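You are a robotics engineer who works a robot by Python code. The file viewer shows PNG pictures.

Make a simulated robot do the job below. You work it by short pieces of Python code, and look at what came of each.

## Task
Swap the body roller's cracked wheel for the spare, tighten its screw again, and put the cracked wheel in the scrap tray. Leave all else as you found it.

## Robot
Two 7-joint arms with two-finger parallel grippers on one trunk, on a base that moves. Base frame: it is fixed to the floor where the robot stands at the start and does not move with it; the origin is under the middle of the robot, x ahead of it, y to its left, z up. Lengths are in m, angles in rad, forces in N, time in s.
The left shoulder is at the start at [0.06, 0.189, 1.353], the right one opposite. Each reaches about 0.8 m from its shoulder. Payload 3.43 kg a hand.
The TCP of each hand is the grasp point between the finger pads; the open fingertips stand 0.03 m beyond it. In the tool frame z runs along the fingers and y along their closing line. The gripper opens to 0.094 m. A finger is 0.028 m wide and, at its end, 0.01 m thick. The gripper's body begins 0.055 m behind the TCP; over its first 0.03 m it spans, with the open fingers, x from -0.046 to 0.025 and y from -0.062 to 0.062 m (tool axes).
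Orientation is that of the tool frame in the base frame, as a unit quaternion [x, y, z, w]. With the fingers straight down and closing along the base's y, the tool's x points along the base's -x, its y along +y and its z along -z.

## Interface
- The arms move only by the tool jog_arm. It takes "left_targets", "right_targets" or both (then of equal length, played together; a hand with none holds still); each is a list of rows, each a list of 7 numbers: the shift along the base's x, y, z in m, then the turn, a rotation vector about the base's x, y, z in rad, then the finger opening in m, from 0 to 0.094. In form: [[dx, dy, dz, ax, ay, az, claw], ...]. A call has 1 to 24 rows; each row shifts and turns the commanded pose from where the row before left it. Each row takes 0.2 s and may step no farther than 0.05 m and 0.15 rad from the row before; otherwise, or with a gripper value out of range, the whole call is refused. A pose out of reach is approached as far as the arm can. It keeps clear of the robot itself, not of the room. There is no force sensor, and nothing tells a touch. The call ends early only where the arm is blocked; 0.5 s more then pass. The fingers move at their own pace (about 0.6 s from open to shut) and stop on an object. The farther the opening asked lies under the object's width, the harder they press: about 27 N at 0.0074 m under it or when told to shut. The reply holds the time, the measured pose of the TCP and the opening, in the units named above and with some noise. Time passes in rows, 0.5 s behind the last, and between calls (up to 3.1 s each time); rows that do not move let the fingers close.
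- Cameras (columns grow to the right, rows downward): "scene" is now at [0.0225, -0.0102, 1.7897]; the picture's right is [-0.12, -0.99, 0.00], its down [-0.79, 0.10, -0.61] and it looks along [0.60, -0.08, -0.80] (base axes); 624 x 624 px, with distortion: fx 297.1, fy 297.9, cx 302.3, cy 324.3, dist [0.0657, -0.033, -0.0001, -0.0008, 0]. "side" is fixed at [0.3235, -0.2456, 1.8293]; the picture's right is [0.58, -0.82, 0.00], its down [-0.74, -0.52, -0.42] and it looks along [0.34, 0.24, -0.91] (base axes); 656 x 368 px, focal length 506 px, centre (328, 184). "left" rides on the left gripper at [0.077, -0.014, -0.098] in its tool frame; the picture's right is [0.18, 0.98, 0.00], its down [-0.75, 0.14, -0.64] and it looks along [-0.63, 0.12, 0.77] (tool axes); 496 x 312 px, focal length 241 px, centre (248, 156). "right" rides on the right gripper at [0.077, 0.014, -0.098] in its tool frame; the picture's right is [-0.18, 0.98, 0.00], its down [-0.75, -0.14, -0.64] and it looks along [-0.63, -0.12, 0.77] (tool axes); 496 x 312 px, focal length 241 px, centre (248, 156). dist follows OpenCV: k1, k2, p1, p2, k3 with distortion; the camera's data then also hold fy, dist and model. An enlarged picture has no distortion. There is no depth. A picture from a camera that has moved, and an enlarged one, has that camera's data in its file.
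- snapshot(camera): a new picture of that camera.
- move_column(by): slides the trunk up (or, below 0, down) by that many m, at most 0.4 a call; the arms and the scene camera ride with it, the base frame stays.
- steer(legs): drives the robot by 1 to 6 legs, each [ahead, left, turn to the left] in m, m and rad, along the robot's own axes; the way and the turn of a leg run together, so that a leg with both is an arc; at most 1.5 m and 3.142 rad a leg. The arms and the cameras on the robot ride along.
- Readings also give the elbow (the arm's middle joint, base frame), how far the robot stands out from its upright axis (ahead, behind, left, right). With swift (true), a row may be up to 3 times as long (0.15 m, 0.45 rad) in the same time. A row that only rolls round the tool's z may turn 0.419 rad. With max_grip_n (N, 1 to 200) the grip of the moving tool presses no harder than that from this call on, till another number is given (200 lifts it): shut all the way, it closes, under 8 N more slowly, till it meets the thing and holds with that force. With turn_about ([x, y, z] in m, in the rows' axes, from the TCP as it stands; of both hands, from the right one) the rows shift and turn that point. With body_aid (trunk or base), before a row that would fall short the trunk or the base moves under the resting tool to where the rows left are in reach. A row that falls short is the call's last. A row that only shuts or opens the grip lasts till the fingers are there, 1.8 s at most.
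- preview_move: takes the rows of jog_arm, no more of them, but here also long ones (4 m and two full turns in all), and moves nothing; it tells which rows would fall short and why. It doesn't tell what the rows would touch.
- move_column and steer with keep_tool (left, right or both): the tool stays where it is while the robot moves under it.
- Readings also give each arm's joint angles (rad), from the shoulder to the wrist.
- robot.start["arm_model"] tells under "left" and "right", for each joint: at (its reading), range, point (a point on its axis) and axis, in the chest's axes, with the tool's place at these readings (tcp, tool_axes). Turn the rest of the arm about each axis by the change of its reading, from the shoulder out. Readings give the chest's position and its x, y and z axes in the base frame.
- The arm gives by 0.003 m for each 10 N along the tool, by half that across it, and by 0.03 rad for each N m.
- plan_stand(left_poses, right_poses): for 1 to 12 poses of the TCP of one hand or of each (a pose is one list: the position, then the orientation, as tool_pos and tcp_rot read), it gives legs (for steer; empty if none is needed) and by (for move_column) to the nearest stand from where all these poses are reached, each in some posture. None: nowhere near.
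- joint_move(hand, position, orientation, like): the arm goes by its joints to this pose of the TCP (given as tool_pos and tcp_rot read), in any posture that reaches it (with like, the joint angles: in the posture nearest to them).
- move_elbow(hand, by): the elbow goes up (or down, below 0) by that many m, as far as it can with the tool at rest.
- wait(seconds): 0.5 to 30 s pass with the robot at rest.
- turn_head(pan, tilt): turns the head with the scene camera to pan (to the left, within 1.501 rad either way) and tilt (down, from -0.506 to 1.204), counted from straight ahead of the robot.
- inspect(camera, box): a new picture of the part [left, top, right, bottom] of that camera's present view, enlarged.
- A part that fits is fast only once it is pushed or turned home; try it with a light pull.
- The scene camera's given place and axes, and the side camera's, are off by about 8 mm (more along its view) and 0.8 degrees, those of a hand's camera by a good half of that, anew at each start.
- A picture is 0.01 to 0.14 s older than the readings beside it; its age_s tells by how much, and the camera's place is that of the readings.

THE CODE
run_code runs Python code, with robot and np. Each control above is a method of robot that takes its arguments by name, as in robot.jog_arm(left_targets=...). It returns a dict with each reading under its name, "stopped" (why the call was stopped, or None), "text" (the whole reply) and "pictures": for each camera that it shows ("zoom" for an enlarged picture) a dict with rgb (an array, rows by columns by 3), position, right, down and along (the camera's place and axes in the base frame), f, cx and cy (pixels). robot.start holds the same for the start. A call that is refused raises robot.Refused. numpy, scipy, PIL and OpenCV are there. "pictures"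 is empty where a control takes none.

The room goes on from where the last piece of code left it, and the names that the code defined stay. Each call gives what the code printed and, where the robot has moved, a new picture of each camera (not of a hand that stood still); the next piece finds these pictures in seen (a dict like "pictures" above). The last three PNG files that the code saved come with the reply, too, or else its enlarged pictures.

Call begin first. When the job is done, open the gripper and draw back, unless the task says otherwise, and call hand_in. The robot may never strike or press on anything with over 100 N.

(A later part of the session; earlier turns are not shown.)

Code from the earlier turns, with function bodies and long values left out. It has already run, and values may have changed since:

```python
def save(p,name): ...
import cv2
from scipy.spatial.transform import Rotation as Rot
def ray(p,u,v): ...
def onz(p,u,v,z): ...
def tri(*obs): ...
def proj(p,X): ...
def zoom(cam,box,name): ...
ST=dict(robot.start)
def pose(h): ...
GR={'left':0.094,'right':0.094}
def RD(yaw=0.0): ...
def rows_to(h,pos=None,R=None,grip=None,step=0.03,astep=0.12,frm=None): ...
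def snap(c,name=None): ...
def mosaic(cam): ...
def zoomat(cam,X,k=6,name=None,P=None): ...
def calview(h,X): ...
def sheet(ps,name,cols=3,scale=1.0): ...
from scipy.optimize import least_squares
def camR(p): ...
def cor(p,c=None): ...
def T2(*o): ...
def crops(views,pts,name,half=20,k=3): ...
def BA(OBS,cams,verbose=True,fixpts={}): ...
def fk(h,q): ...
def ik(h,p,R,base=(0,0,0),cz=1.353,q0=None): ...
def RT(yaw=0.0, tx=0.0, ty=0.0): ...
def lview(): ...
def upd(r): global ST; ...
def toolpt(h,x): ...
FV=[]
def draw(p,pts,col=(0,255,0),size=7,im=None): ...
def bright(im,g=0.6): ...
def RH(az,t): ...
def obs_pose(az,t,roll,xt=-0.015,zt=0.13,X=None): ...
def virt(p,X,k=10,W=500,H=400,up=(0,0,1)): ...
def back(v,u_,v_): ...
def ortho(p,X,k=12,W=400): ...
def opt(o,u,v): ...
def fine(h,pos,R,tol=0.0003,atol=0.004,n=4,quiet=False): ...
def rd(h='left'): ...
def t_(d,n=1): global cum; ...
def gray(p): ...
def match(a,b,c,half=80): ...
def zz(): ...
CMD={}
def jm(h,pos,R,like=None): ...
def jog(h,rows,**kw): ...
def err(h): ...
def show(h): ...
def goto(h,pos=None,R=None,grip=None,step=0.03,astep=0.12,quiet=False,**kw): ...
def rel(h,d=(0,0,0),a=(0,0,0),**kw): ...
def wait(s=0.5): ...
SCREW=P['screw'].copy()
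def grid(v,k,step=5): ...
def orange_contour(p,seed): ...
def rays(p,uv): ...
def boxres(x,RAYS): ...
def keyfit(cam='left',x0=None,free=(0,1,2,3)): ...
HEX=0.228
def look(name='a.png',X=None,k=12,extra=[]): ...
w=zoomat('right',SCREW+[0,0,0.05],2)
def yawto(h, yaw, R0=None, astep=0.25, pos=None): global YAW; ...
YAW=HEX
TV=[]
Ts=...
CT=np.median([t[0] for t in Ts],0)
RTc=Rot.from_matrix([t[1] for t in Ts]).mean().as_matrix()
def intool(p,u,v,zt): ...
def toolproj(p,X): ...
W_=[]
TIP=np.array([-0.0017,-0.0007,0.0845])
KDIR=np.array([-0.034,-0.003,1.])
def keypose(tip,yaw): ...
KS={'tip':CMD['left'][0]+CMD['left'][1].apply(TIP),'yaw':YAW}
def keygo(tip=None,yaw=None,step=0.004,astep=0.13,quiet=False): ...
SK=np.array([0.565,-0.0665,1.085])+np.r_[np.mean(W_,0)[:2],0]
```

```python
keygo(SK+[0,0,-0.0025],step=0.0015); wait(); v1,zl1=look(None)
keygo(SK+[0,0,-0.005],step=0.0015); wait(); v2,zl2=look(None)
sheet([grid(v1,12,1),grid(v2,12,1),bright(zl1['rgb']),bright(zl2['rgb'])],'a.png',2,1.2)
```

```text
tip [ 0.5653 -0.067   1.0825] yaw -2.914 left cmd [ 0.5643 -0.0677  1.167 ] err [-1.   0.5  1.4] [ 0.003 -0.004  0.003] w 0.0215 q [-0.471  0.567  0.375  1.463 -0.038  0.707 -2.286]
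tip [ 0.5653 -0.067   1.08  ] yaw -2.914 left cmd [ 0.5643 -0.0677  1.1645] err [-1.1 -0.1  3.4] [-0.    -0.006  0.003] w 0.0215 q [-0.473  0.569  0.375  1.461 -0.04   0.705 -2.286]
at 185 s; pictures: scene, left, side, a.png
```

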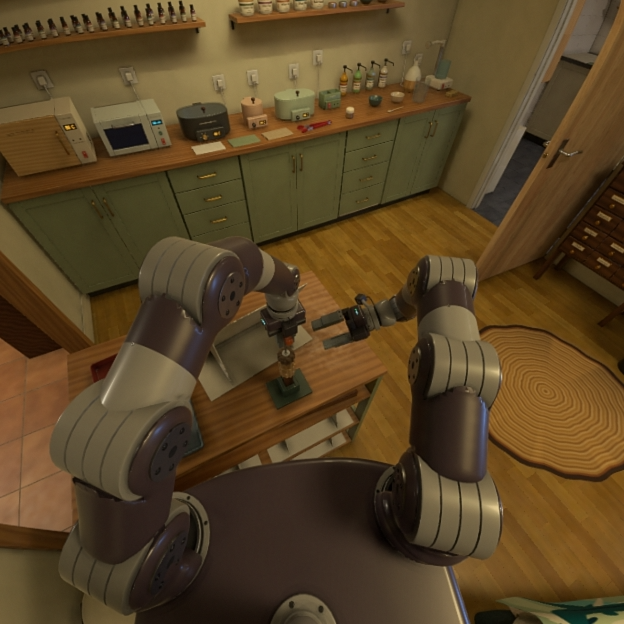

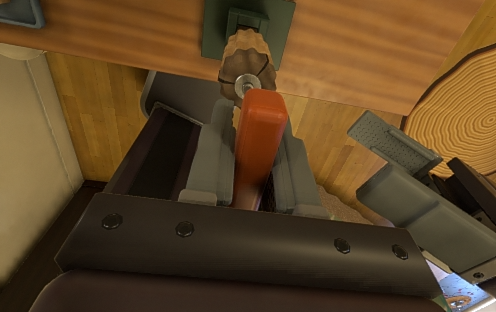

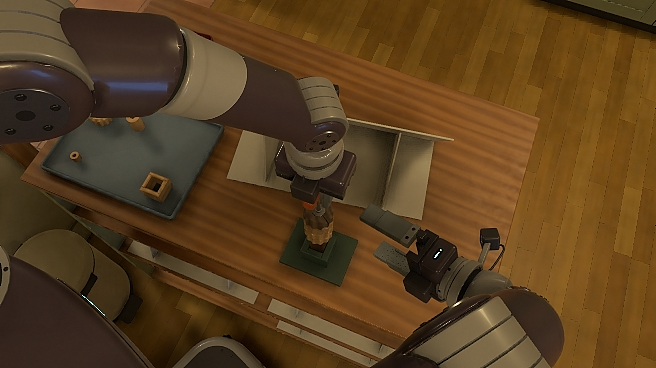

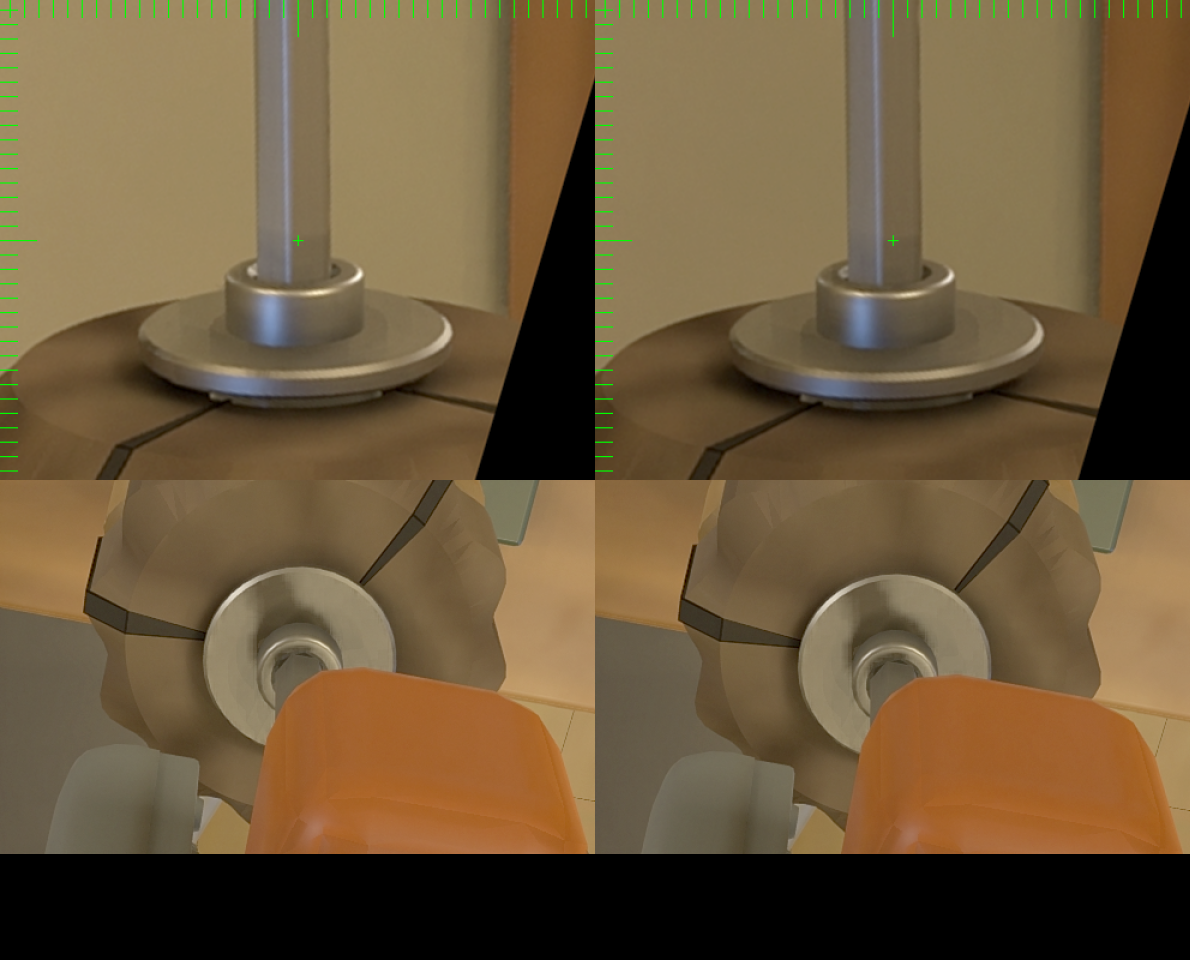

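```python
ST0=zoomat('side',[0.565,-0.067,0.93],4)
keygo(SK+[0,0,-0.0042],quiet=True)
Y0=KS['yaw']; ims=[]
for i in range(8):
    keygo(yaw=KS['yaw']+0.05,quiet=True); e,a=err('left'); print(round(KS['yaw']-Y0,2),e,a,ST['left_gripper_width'])
    if i in (1,4,7): v,zl=look(None); ims+=[grid(v,12,1)]
    if abs(a[2])>0.06: break
s1=zoomat('side',[0.565,-0.067,0.93],4)
sheet(ims,'a.png',3); sheet([ST0,s1],'b.png',2)
```

```text
0.05 [-1.  -0.4  2. ] [ 0.001 -0.004 -0.003] 0.0215
0.1 [-2.   0.2  3. ] [ 0.    -0.006 -0.005] 0.0215
0.15 [-2.2 -0.1  3. ] [ 0.001 -0.002 -0.006] 0.0215
0.2 [-2.4 -0.2  3. ] [ 0.005 -0.003 -0.004] 0.0215
0.25 [-0.7 -0.6  3.6] [ 0.001 -0.002 -0.004] 0.0215
0.3 [-1.3 -0.5  3.5] [-0.001 -0.005 -0.004] 0.0215
0.35 [-0.7 -0.8  3.4] [ 0.003 -0.004 -0.004] 0.0215
0.4 [-1.2 -0.8  3.4] [-0.003 -0.004 -0.004] 0.0215
at 189 s; pictures: scene, left, side, a.png, b.png
```

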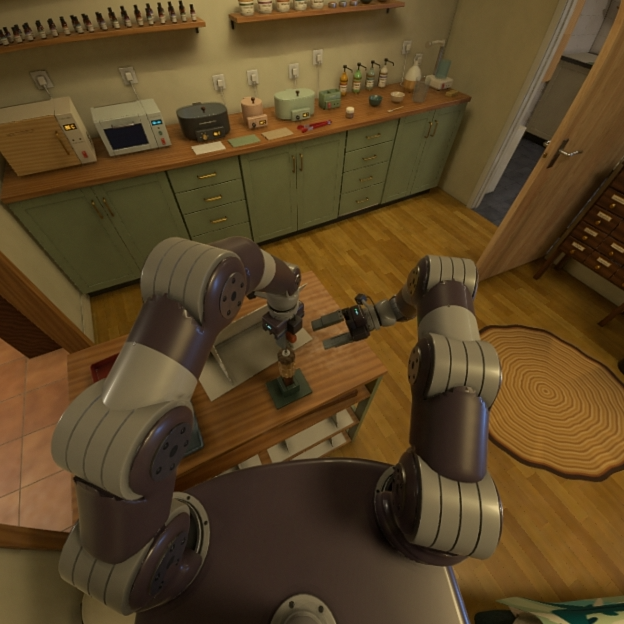

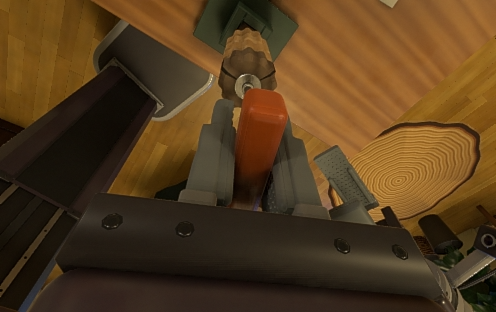

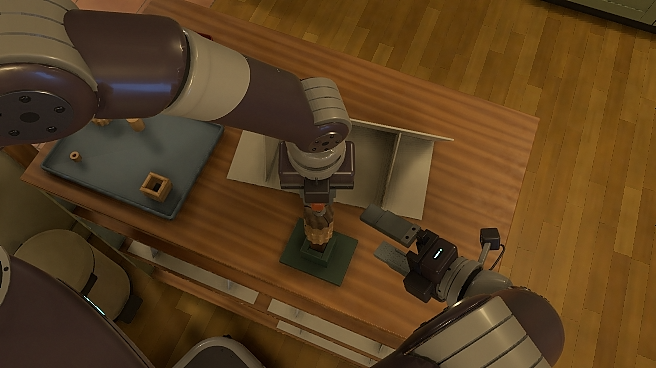

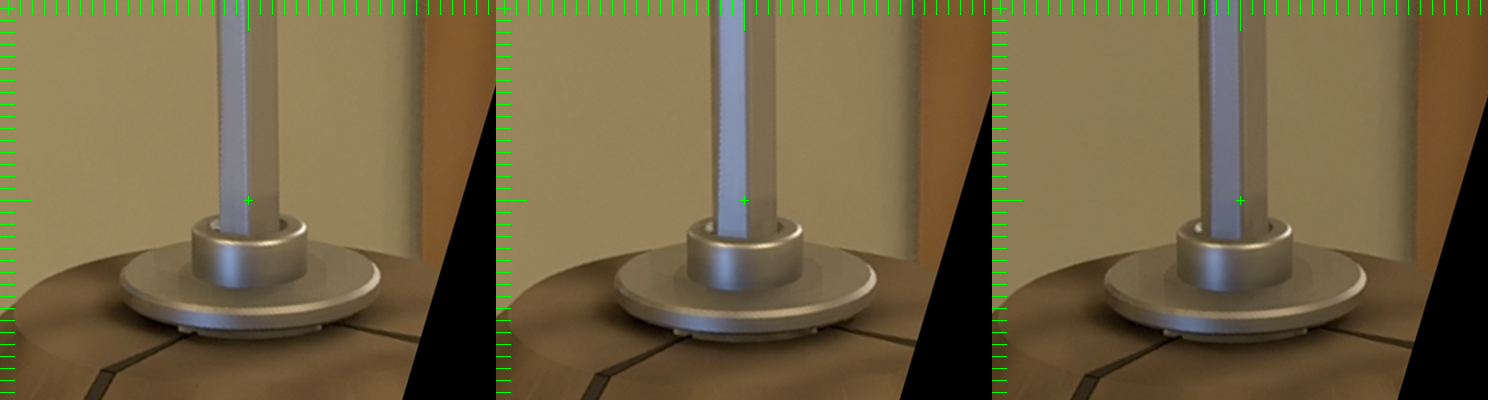

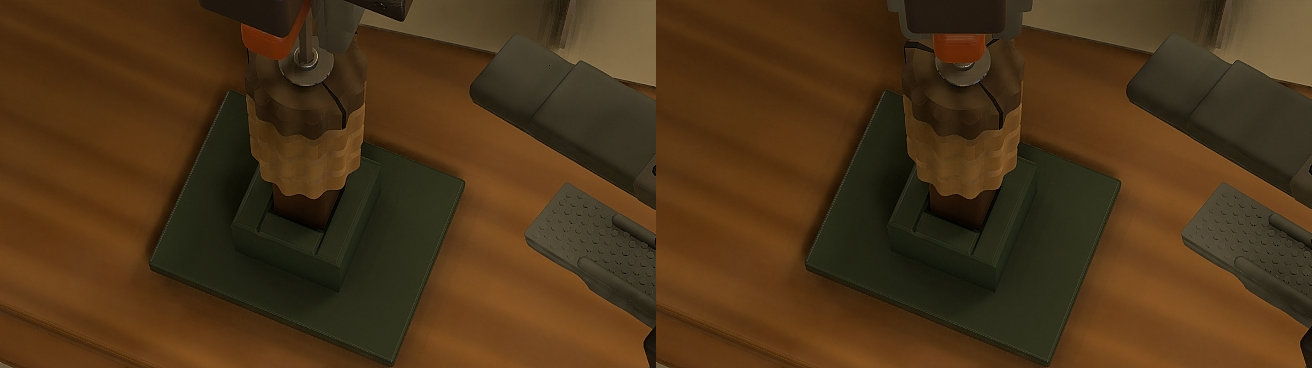

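```python
ims=[]; zc=-0.0036
for y in (Y0+1.2,Y0+2.2,Y0+3.2,Y0+4.2,Y0+5.236):
    zc+=0.00016
    keygo(SK+[0,0,zc],yaw=y,quiet=True); e,a=err('left'); print(round(KS['yaw']-Y0,2),e,a,ST['left_gripper_width'])
    v,zl=look(None); ims+=[grid(v,12,1)]
    if abs(a[2])>0.06 or e[2]>5: break
sheet(ims+[bright(zl['rgb'])],'a.png',3)
```

```text
1.2 [-0.1  0.8 -0.2] [ 0.006  0.002 -0.   ] 0.0216
2.2 [-1.5 -0.7  1.2] [ 0.002 -0.004  0.002] 0.0216
3.2 [-1.6 -0.3  1.2] [ 0.004 -0.003 -0.004] 0.0215
4.2 [-1.8  0.8  0.3] [ 0.001  0.002 -0.001] 0.0215
5.24 [-1.   0.7  0.4] [0.001 0.002 0.   ] 0.0215
at 199 s; pictures: scene, left, side, a.png
```

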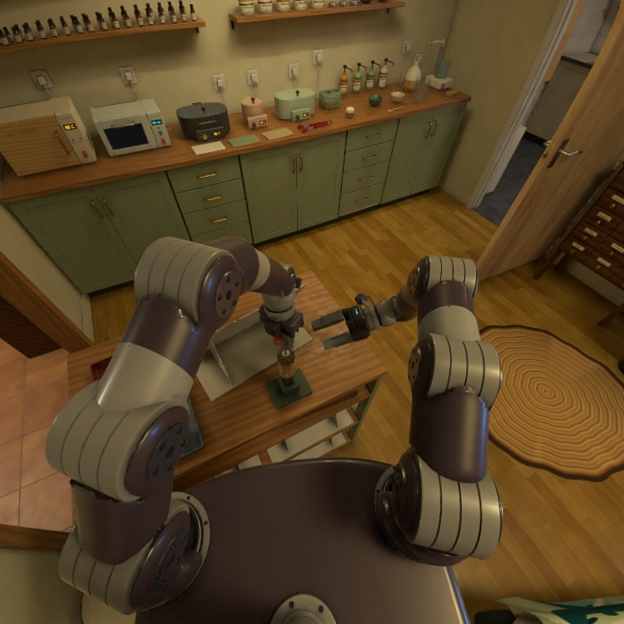

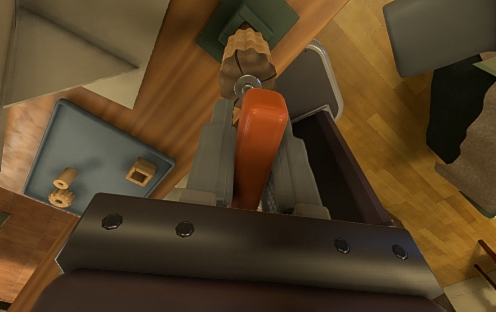

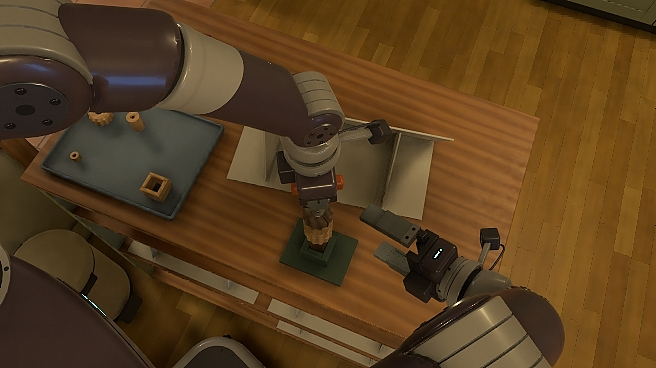

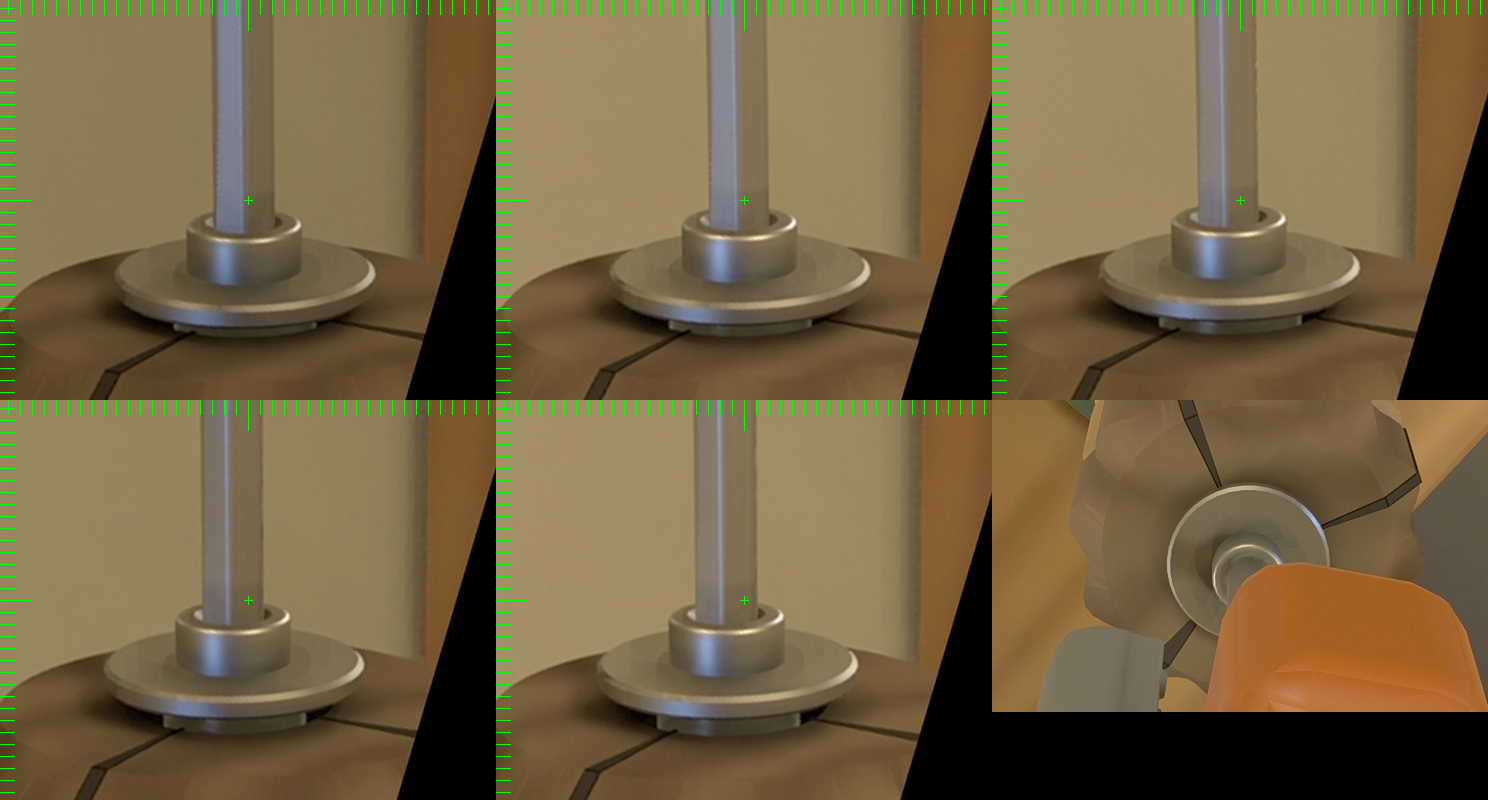

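```python
TURN=5.236
keygo(SK+[0,0,0.010],step=0.003); wait(); va,za=look(None)
keygo(yaw=Y0); wait(); vb,zb=look(None)
sheet([grid(va,12,1),grid(vb,12,1),bright(za['rgb']),bright(zb['rgb'])],'a.png',2,1.4)
```

```text
tip [ 0.5653 -0.067   1.095 ] yaw 2.322 left cmd [ 0.5642 -0.0664  1.1795] err [-1.1 -0.1 -1.5] [ 0.004  0.003 -0.004] w 0.0215 q [-0.454  0.536  0.387  1.463  0.016  0.724  2.883]
tip [ 0.5653 -0.067   1.095 ] yaw -2.914 left cmd [ 0.5643 -0.0677  1.1795] err [-0.6 -1.4 -0.8] [ 0.005  0.001 -0.004] w 0.0215 q [-0.473  0.539  0.398  1.438 -0.038  0.744 -2.293]
at 210 s; pictures: scene, left, side, a.png
```

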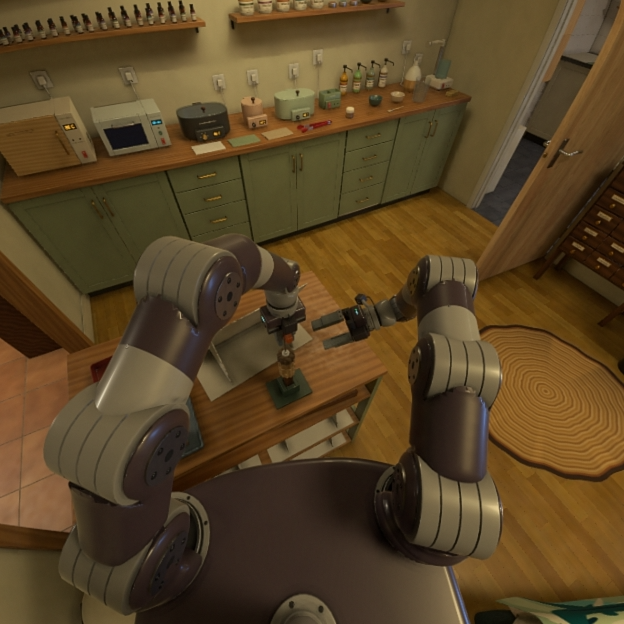

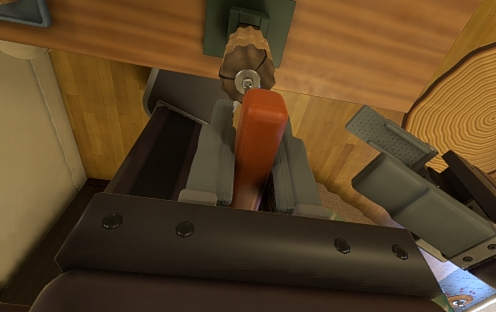

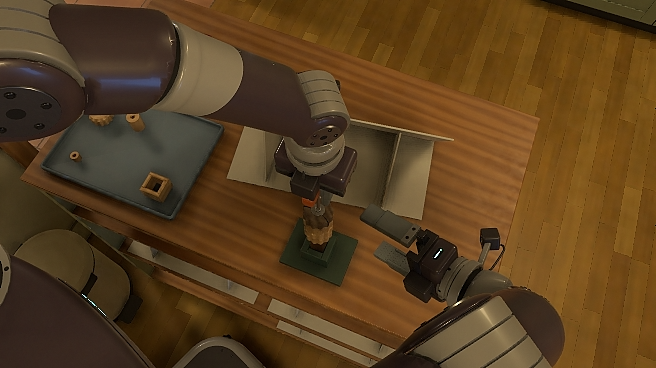

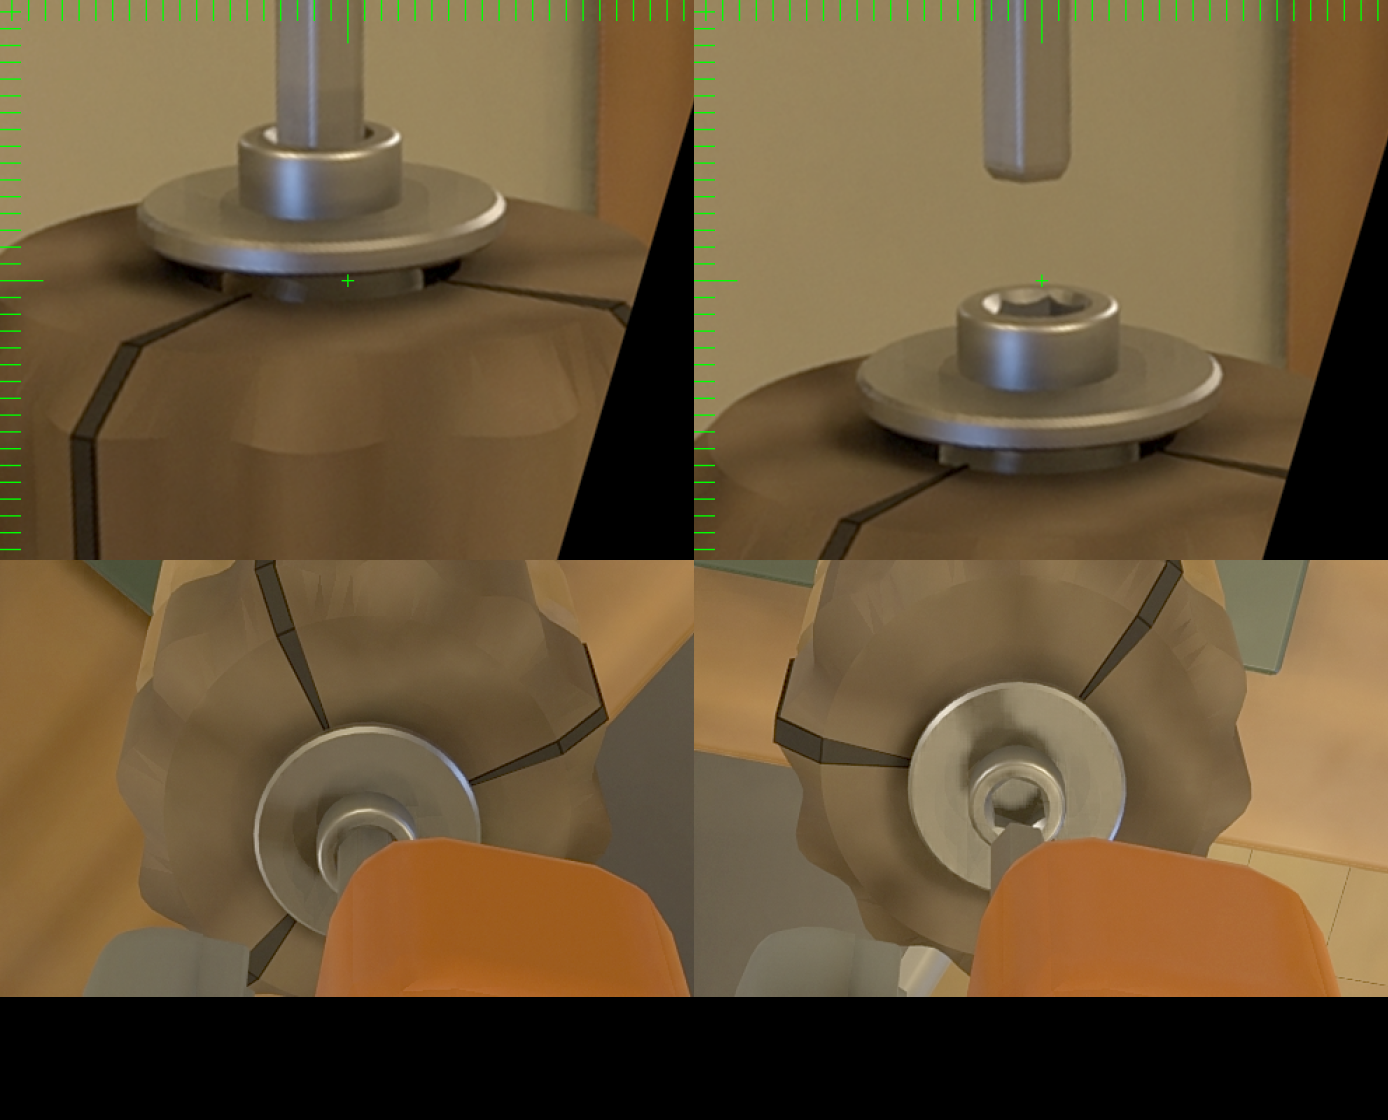

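```python
def hexview(z,X,yaw=None,k=30,W=420):
    o=ortho(z,X,k,W); im=bright(o['rgb'],0.55).copy()
    if yaw is not None:
        for i in range(6):
            a=yaw+i*np.pi/3; d=np.array([-np.sin(a),-np.cos(a)])
            cv2.line(im,tuple(np.int32(W/2+d*k*5.2)),tuple(np.int32(W/2+d*k*6.5)),(0,255,0),1)
    return im
keygo(SK+[0,0,0.016],quiet=True); wait(); zc_=zoomat('left',SCREW,6)
s1=zoomat('side',[0.565,-0.067,0.93],4)
sheet([hexview(zc_,SCREW+[0,0,0.001],Y0),bright(zc_['rgb']),s1],'a.png',3)
```

```text
at 211 s; pictures: scene, left, side, a.png
```

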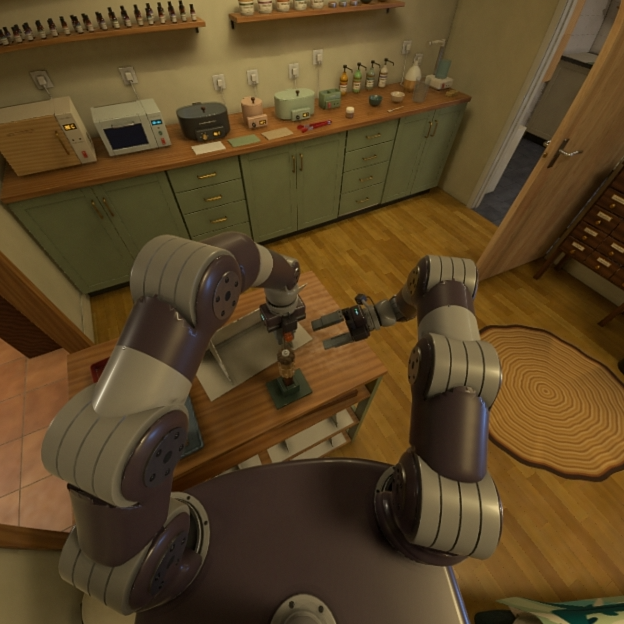

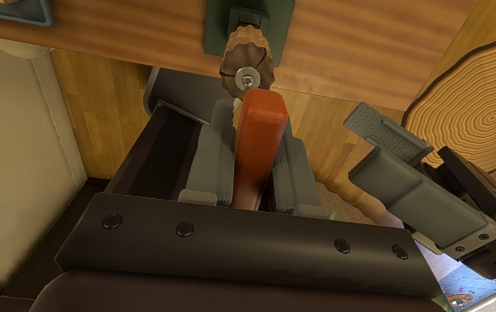

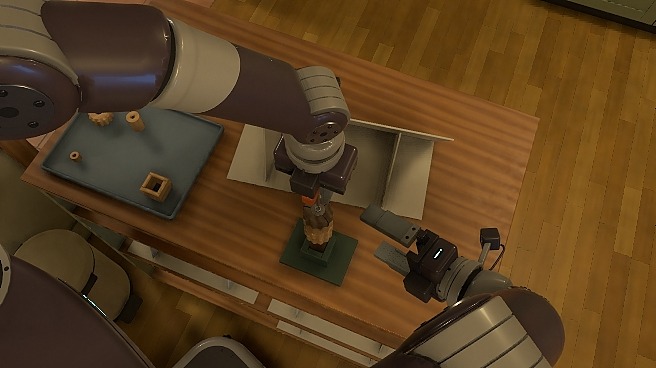

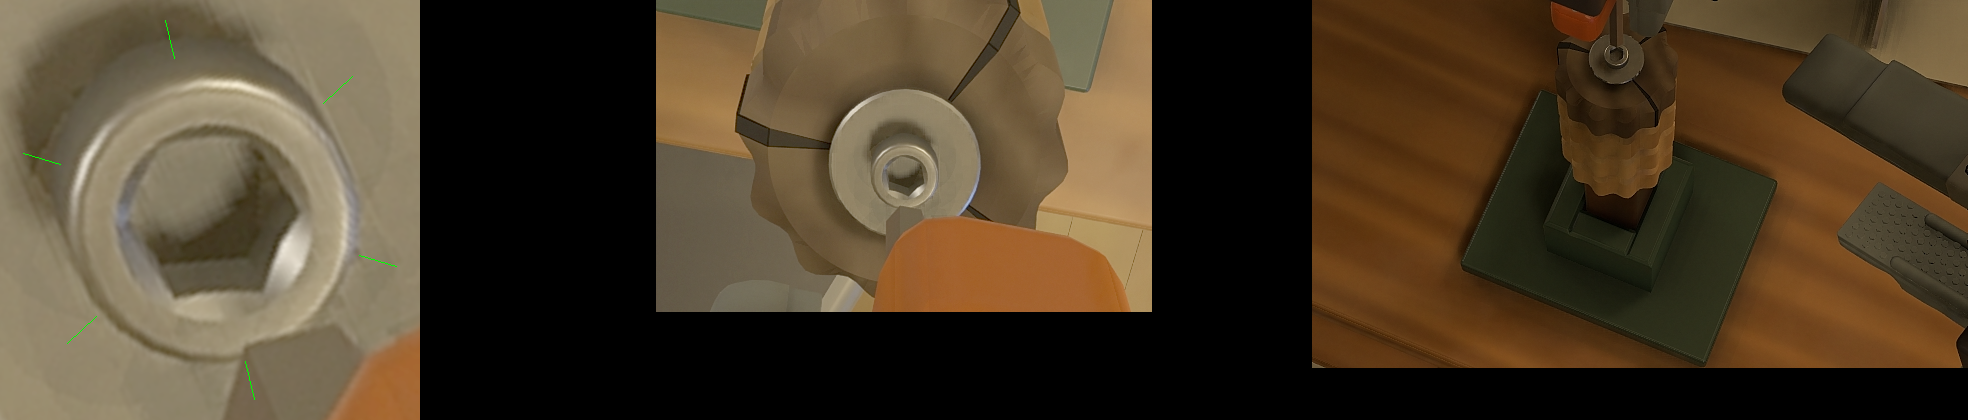

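```python
from scipy.ndimage import map_coordinates, gaussian_filter1d, gaussian_filter
def chroma(p):
    im=gaussian_filter(np.asarray(p['rgb']).astype('float32'),(0.8,0.8,0)); return (im[...,2]+2)/(im[...,0]+2)
def tproj(p,X):
    d=(np.atleast_2d(X)-CT)@RTc; return np.c_[p['cx']+p['f']*d[:,0]/d[:,2],p['cy']+p['f']*d[:,1]/d[:,2]]
def circ_t(c,r,ang,n=None):
    n=KDIR/np.linalg.norm(KDIR) if n is None else np.array(n,float)
    e1=np.array([1.,0,0]); e1-=n*(e1@n); e1/=np.linalg.norm(e1); e2=np.cross(n,e1)
    return np.array(c)+r*(np.outer(np.cos(ang),e1)+np.outer(np.sin(ang),e2))
RW=0.0109
def washer(p,c0,arc=(-2.0,1.45),dbg=False,n=None):
    ch=chroma(p); ang=np.linspace(*arc,50); c=np.array(c0,float)
    for it,win in enumerate((22,10,5)):
        uv=tproj(p,circ_t(c,RW,ang,n)); cc=tproj(p,c)[0]; nr=uv-cc; nr/=np.linalg.norm(nr,axis=1)[:,None]
        s=np.arange(-win,win+.01,0.5); pts=uv[:,None,:]+s[None,:,None]*nr[:,None,:]
        pr=map_coordinates(ch,[pts[...,1],pts[...,0]],order=1,mode='nearest'); g=-gaussian_filter1d(pr,2,axis=1,order=1)
        e=pts[np.arange(len(ang)),g.argmax(1)]
        f=lambda x:((tproj(p,circ_t(x,RW,ang,n))-e)*nr).sum(1)
        sol=least_squares(f,c,loss='cauchy',f_scale=1.0,x_scale=0.001); c=sol.x
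    if dbg:
        im=bright(p['rgb']).copy()
        for u,v in e: cv2.circle(im,(int(u),int(v)),1,(0,255,0),-1)
        return c,im
    return c
ims=[]
for nme,z,zt in [('in1',zl1,0.087),('in2',zl2,0.087),('stuck',za,0.087),('hover',zb,0.097),('high',zc_,0.104)]+[('tv',t[3],0.101) for t in TV[:1]]:
    c,im=washer(z,[-0.0018,0,zt],dbg=True); print(nme,np.round(c*1000,2)); ims.append(im)
sheet(ims,'a.png',3)
```

```text
in1 [-0.94 -0.68 84.55]
in2 [-0.93 -0.67 84.48]
stuck [-0.63 -0.56 82.3 ]
hover [-0.83 -0.91 93.56]
high [-0.95 -0.91 99.75]
tv [ 0.91  0.1  96.54]
at 211 s; pictures: a.png
```

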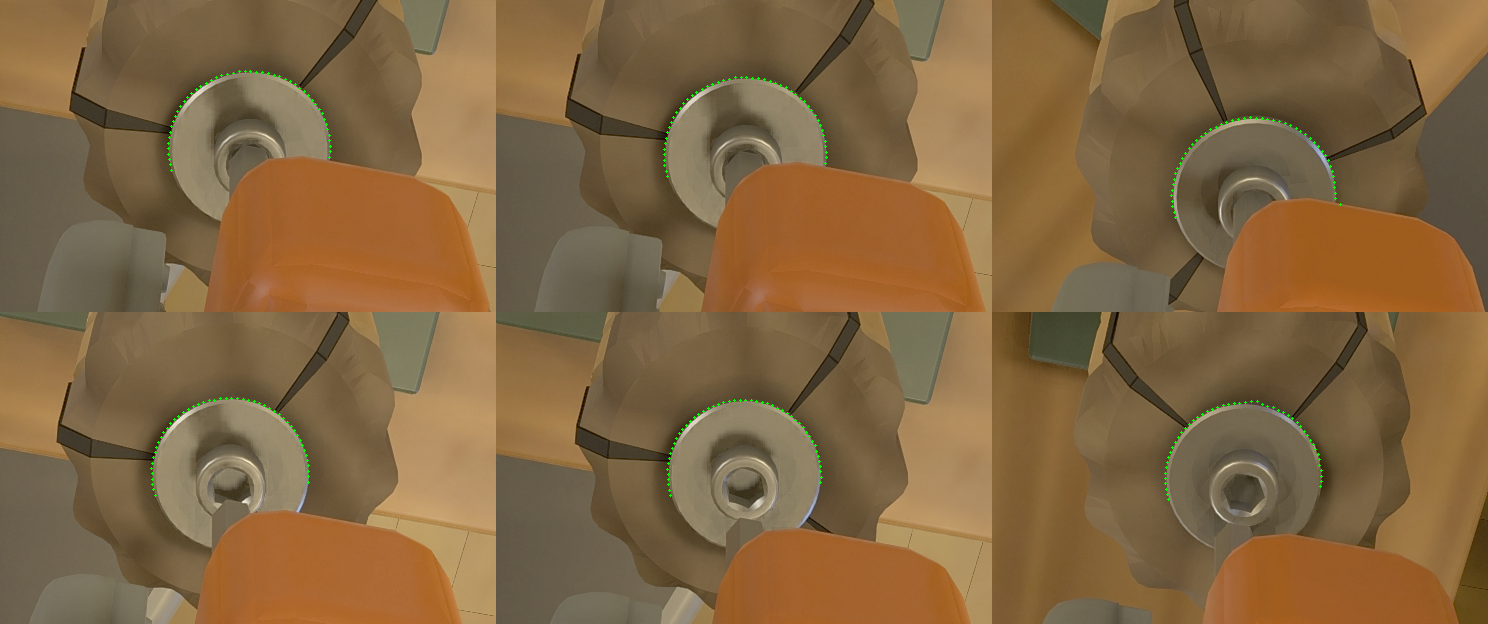

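```python
WREF=np.array([-0.00063,-0.00056,0.0823]); DFULL=3.8
LBOX=[205,52,288,104]
def lz(box=None):
    p=robot.inspect(camera='left',box=box or LBOX)['pictures']['zoom']; p['cam']='left'; return p
LAST={}
def wmeas(guess):
    p=lz(); z=WREF[2]+(DFULL-guess)/1000
    c=washer(p,WREF+KDIR*(z-WREF[2])); d=DFULL-(c[2]-WREF[2])*1000
    off=c-(WREF+KDIR*(c[2]-WREF[2])); ow=CMD['left'][1].apply(off); ow[2]=0
    LAST['z']=p
    return ow,d
def kd(d,**kw): keygo(KS['tip']+np.array(d),quiet=True,**kw)
def align(gap_now,gap=2.5):
    ow,d=wmeas(-gap_now)
    kd(ow+[0,0,(-d-gap)/-1000.],step=0.003)
    for i in range(4):
        ow,d=wmeas(-gap); print('  hover off',np.round(ow[:2]*1000,2),'depth',round(d,2))
        if np.linalg.norm(ow)<0.00055: break
        kd(ow*0.8)
    return d
def insert(d,sense=1):
    kd([0,0,-(DFULL+0.6-d)/1000],step=0.0015); ow,d=wmeas(2.5); print('  in: off',np.round(ow[:2]*1000,2),'depth',round(d,2),err('left'))
    y0=KS['yaw']
    for dy in (0.08,-0.08,0.2,-0.2,0.35,0.5):
        if d>DFULL-0.6: break
        keygo(yaw=y0+sense*dy,quiet=True); ow,d=wmeas(d); print('  wiggle',dy,np.round(ow[:2]*1000,2),round(d,2),err('left'))
    return d
def stroke(y1,pitch=0.001,n=3):
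    y0=KS['yaw']
    for i in range(1,n+1):
        y=y0+(y1-y0)*i/n
        keygo(KS['tip']+[0,0,pitch*(y-KS['yaw'])/2/np.pi],y,quiet=True); ow,d=wmeas(DFULL); e,a=err('left')
        print('  yaw',round(y,2),'off',np.round(ow[:2]*1000,2),'depth',round(d,2),e,a,ST['left_gripper_width'])
        if d<2.0 or abs(a[2])>0.03: return False
    return True
def release(sense=1,ease=0.05):
    y=KS['yaw']; keygo(yaw=y-sense*ease,quiet=True); z0=KS['tip'][2]; d=DFULL
    for i in range(8):
        kd([0,0,0.0015],step=0.0015); ow,d=wmeas(d-1); up=(KS['tip'][2]-z0)*1000
        print('  lift',round(up,1),'depth',round(d,2),'yaw',round(KS['yaw'],3))
        if d<-1: return True
        if up>=4.4 and d>DFULL-up+3.3:
            keygo(yaw=KS['yaw']-sense*0.04,quiet=True); ow,d=wmeas(d); print('   eased more',round(d,2))
            if d>DFULL-0.6 and up>5.9: return False
    return d<0
YA=0.585-np.pi-np.pi/3   # too far for the wrist; use the next flat
YA=0.585-np.pi
keygo(yaw=YA,quiet=True)
d=align(13.7); d=insert(d)
ok=d>DFULL-0.8 and stroke(2.33)
print(ok); v,zl=look()
```

```text
hover off [ 1.02 -0.15] depth -1.87
  hover off [ 0.44 -0.15] depth -1.66
  in: off [-0.44 -0.32] depth 0.85 (array([-1.3, -0.4,  3.2]), array([ 0.002, -0.002, -0.007]))
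  wiggle 0.08 [-0.54 -0.53] 0.25 (array([-1. , -0.7,  3.2]), array([ 0.003, -0.002, -0.009]))
  wiggle -0.08 [-0.5  -0.31] 0.88 (array([-1.2, -0.8,  3.1]), array([ 0.004, -0.006, -0.001]))
  wiggle 0.2 [-0.38 -0.39] 0.84 (array([-1.5, -0.5,  2.5]), array([ 0.   , -0.001, -0.003]))
  wiggle -0.2 [-0.36 -0.08] 1.58 (array([-0.5, -0.1,  3.1]), array([-0.005, -0.005, -0.003]))
  wiggle 0.35 [-0.38 -0.51] 0.69 (array([-0.9,  0.3,  2.9]), array([-0.002, -0.006, -0.008]))
  wiggle 0.5 [-0.26 -0.48] 3.22 (array([-1.9,  0.5,  0.9]), array([-0.002,  0.002, -0.007]))
  yaw -0.59 off [-0.21  0.05] depth 5.48 [-1.2 -0.5  0.9] [0.004 0.001 0.001] 0.0215
  yaw 0.87 off [0.27 0.4 ] depth 3.44 [-2.1 -0.7  1.4] [0.001 0.002 0.001] 0.0215
  yaw 2.33 off [-0.11  0.11] depth 4.47 [-2.7  0.6  0.5] [-0.001 -0.002 -0.   ] 0.0215
True
at 229 s; pictures: scene, left, side, a.png
```

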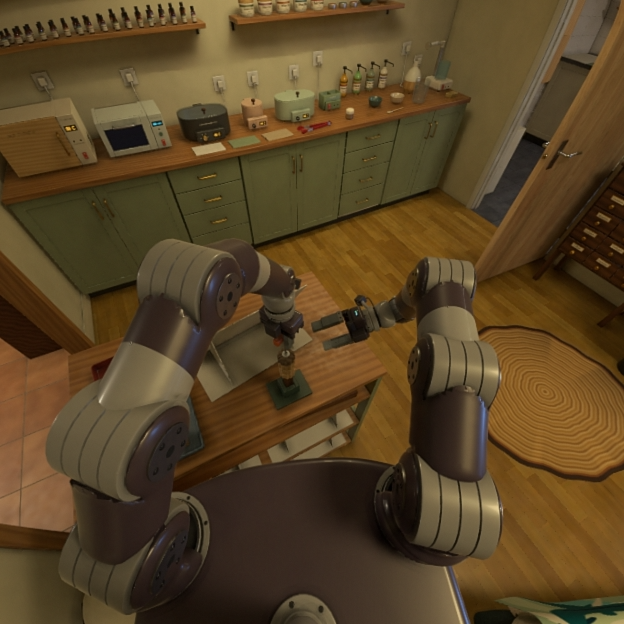

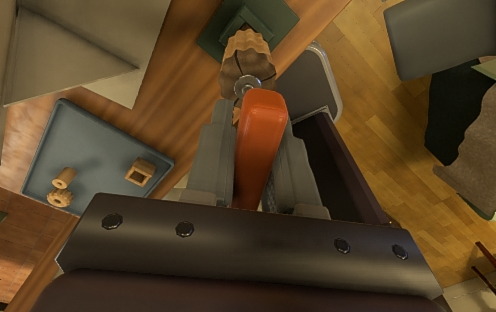

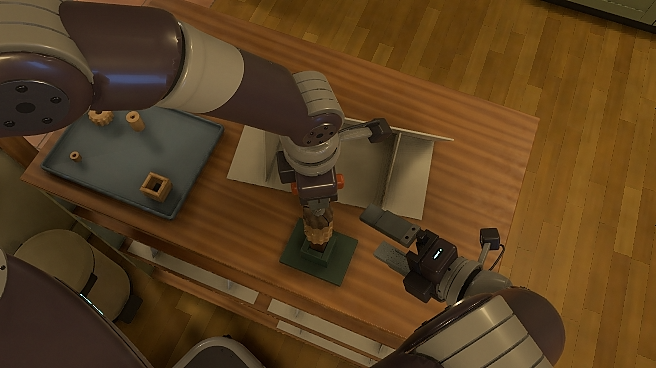

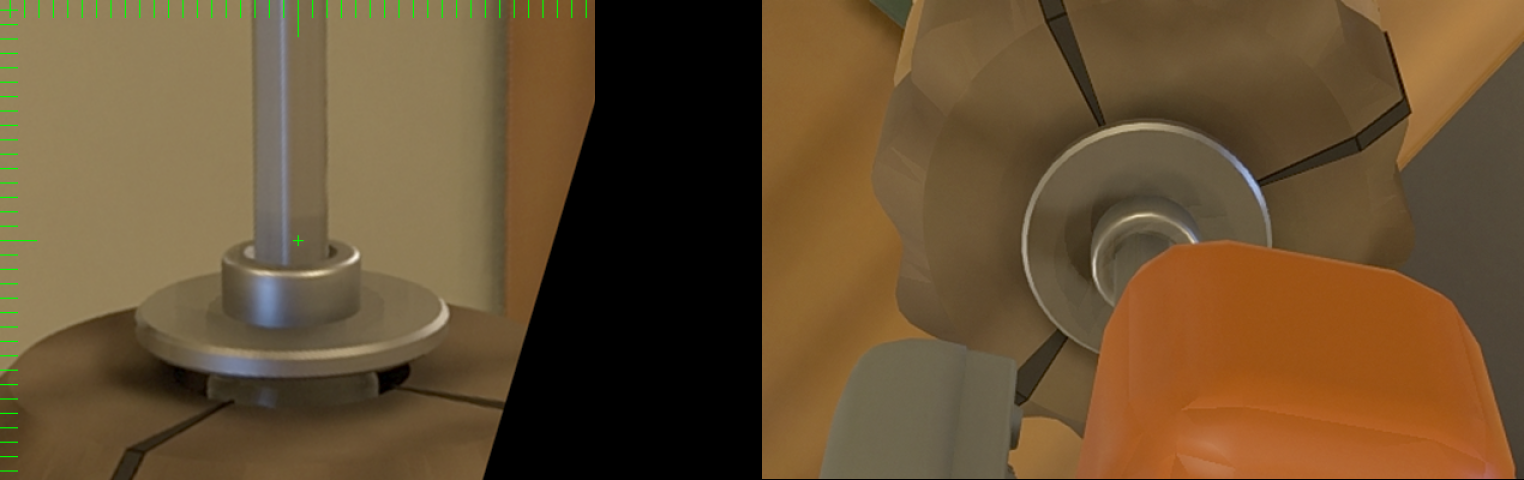

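```python
ok=release(1,0.06); print(ok)
v,zl=look(None)
if ok:
    kd([0,0,0.008]); YL=KS['yaw']; keygo(yaw=YL-5*np.pi/3,quiet=True); wait(); zc_=zoomat('left',SCREW,6); v2,_=look(None)
    sheet([grid(v,12,1),grid(v2,12,1),hexview(zc_,SCREW+[0,0,0.0015],KS['yaw']+np.pi/6)],'a.png',3)
else: sheet([grid(v,12,1)],'a.png',1)
print(KS)
```

```text
lift 1.5 depth 4.16 yaw 2.27
  lift 3.0 depth 2.15 yaw 2.27
  lift 4.5 depth 0.58 yaw 2.27
  lift 6.0 depth -0.09 yaw 2.27
  lift 7.5 depth -2.07 yaw 2.27
True
{'tip': array([ 0.566 , -0.0672,  1.0976]), 'yaw': -2.965987755982989}
at 243 s; pictures: scene, left, side, a.png
```

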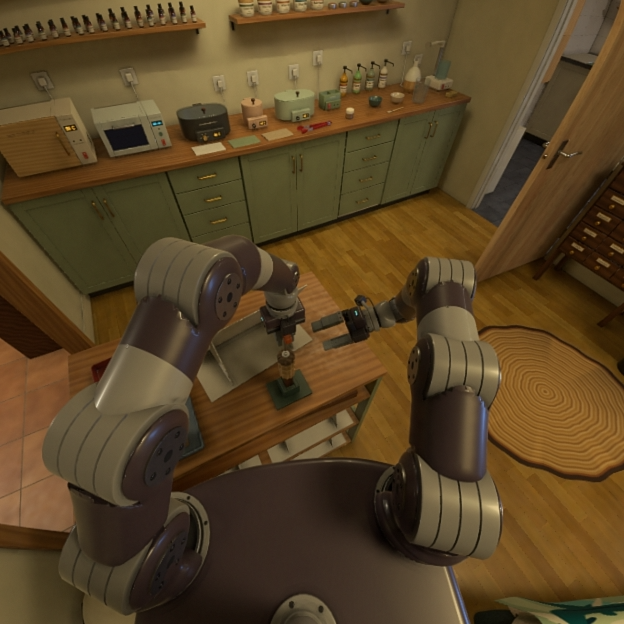

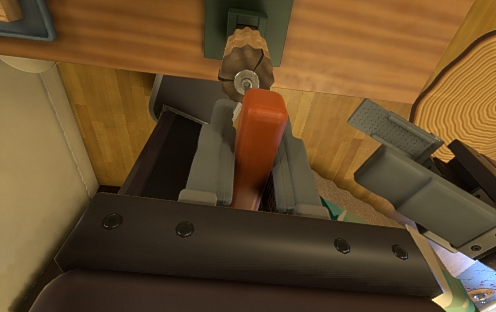

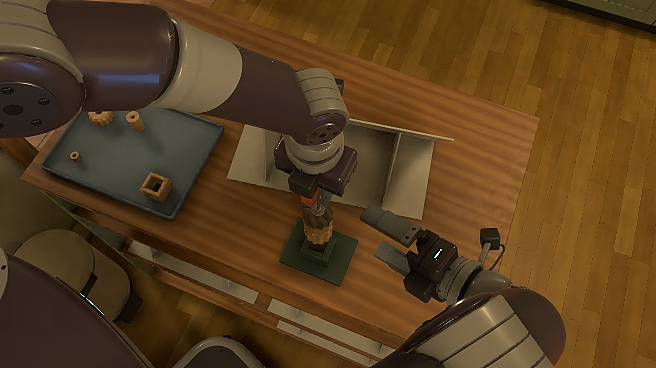

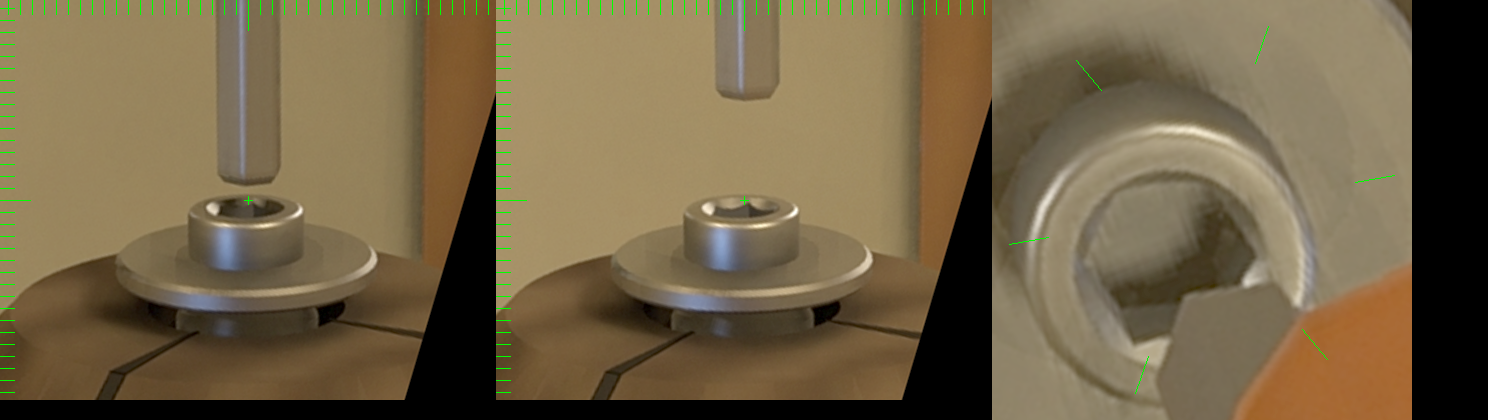

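```python
VREF=v1
def tm(ref,cur,box,search=60):
    x0,y0,x1,y1=box; T=gray(ref)[y0:y1,x0:x1]; G=gray(cur); H,W=G.shape
    X0=max(0,x0-search); Y0_=max(0,y0-2*search); S=G[Y0_:min(H,y1+search),X0:min(W,x1+search)]
    m=cv2.matchTemplate(S,T,cv2.TM_CCOEFF_NORMED); _,v,_,(x,y)=cv2.minMaxLoc(m)
    sp=lambda l,c,r:0.5*(l-r)/(l-2*c+r)
    try: dx,dy=sp(m[y,x-1],m[y,x],m[y,x+1]),sp(m[y-1,x],m[y,x],m[y+1,x])
    except: dx=dy=0
    return np.array([X0+x+dx-x0,Y0_+y+dy-y0]),v
def rise():
    X=SCREW+[0,0,0.003]; v=virt(zoomat('right',X,6),X,12,496,400)
    a,s1=tm(VREF,v,(180,238,312,296)); b,s2=tm(VREF,v,(70,345,175,395))
    k=12*np.cos(0.27)
    print('  screw rise',round((b[1]-a[1])/k,2),'roller up',round(-b[1]/k,2),'side',round(b[0]/12,2),round(s1,2),round(s2,2)); return v,(b[1]-a[1])/k
rise()
def cycle(y0,y1,sense,gap):
    keygo(yaw=y0,quiet=True); d=align(gap); d=insert(d,sense)
    if d<DFULL-1.2: print('not in'); return False
    if not stroke(y1): print('stroke halted'); return False
    if not release(sense,0.06): print('stuck'); return False
    kd([0,0,0.003]); return True
ims=[]; gap=10
for i in range(2):
    ok=cycle(2.27-5*np.pi/3-0.02,2.33,1,gap); gap=5
    v,h=rise(); ims.append(grid(v,12,1))
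    if not ok: break
sheet(ims,'a.png',3)
```

```text
screw rise 1.32 roller up 0.25 side 1.34 0.99 0.95
  hover off [-0.1   0.15] depth -3.97
  in: off [-0.24 -0.07] depth 4.4 (array([ 0.4, -0.9,  2.3]), array([ 0.005, -0.002, -0.003]))
  yaw -1.21 off [ 0.12 -0.15] depth 4.47 [-1.  -1.1  2.3] [-0.001 -0.002 -0.01 ] 0.0215
  yaw 0.56 off [0.42 0.33] depth 3.54 [-1.4 -0.2  1.7] [-0.001 -0.004 -0.007] 0.0215
  yaw 2.33 off [-0.1   0.07] depth 4.73 [-0.4 -0.4  1.4] [-0.001 -0.002 -0.005] 0.0215
  lift 1.5 depth 4.51 yaw 2.27
  lift 3.0 depth 4.32 yaw 2.27
  lift 4.5 depth 4.07 yaw 2.27
   eased more 1.44
  lift 6.0 depth 0.33 yaw 2.23
  lift 7.5 depth -1.13 yaw 2.23
  screw rise 2.2 roller up 0.41 side 0.53 0.99 0.95
  hover off [-0.51 -0.08] depth -3.05
  in: off [-0.26 -0.08] depth 3.37 (array([-0.5,  1.4, -1.1]), array([ 0.   ,  0.002, -0.005]))
  yaw -1.21 off [ 0.1  -0.18] depth 3.89 [-0.8 -0.5  1.2] [ 0.004  0.002 -0.014] 0.0215
  yaw 0.56 off [0.44 0.29] depth 3.23 [-1.   0.6  0.3] [ 0.003 -0.003 -0.009] 0.0215
  yaw 2.33 off [-0.14  0.12] depth 4.43 [-2.3  0.7 -1.2] [-0.001 -0.002 -0.012] 0.0215
  lift 1.5 depth 4.32 yaw 2.27
  lift 3.0 depth 2.32 yaw 2.27
  lift 4.5 depth 0.19 yaw 2.27
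  lift 6.0 depth -0.73 yaw 2.27
  lift 7.5 depth -2.83 yaw 2.27
  screw rise 2.99 roller up 0.2 side 1.29 0.98 0.94
at 285 s; pictures: scene, left, side, a.png
```

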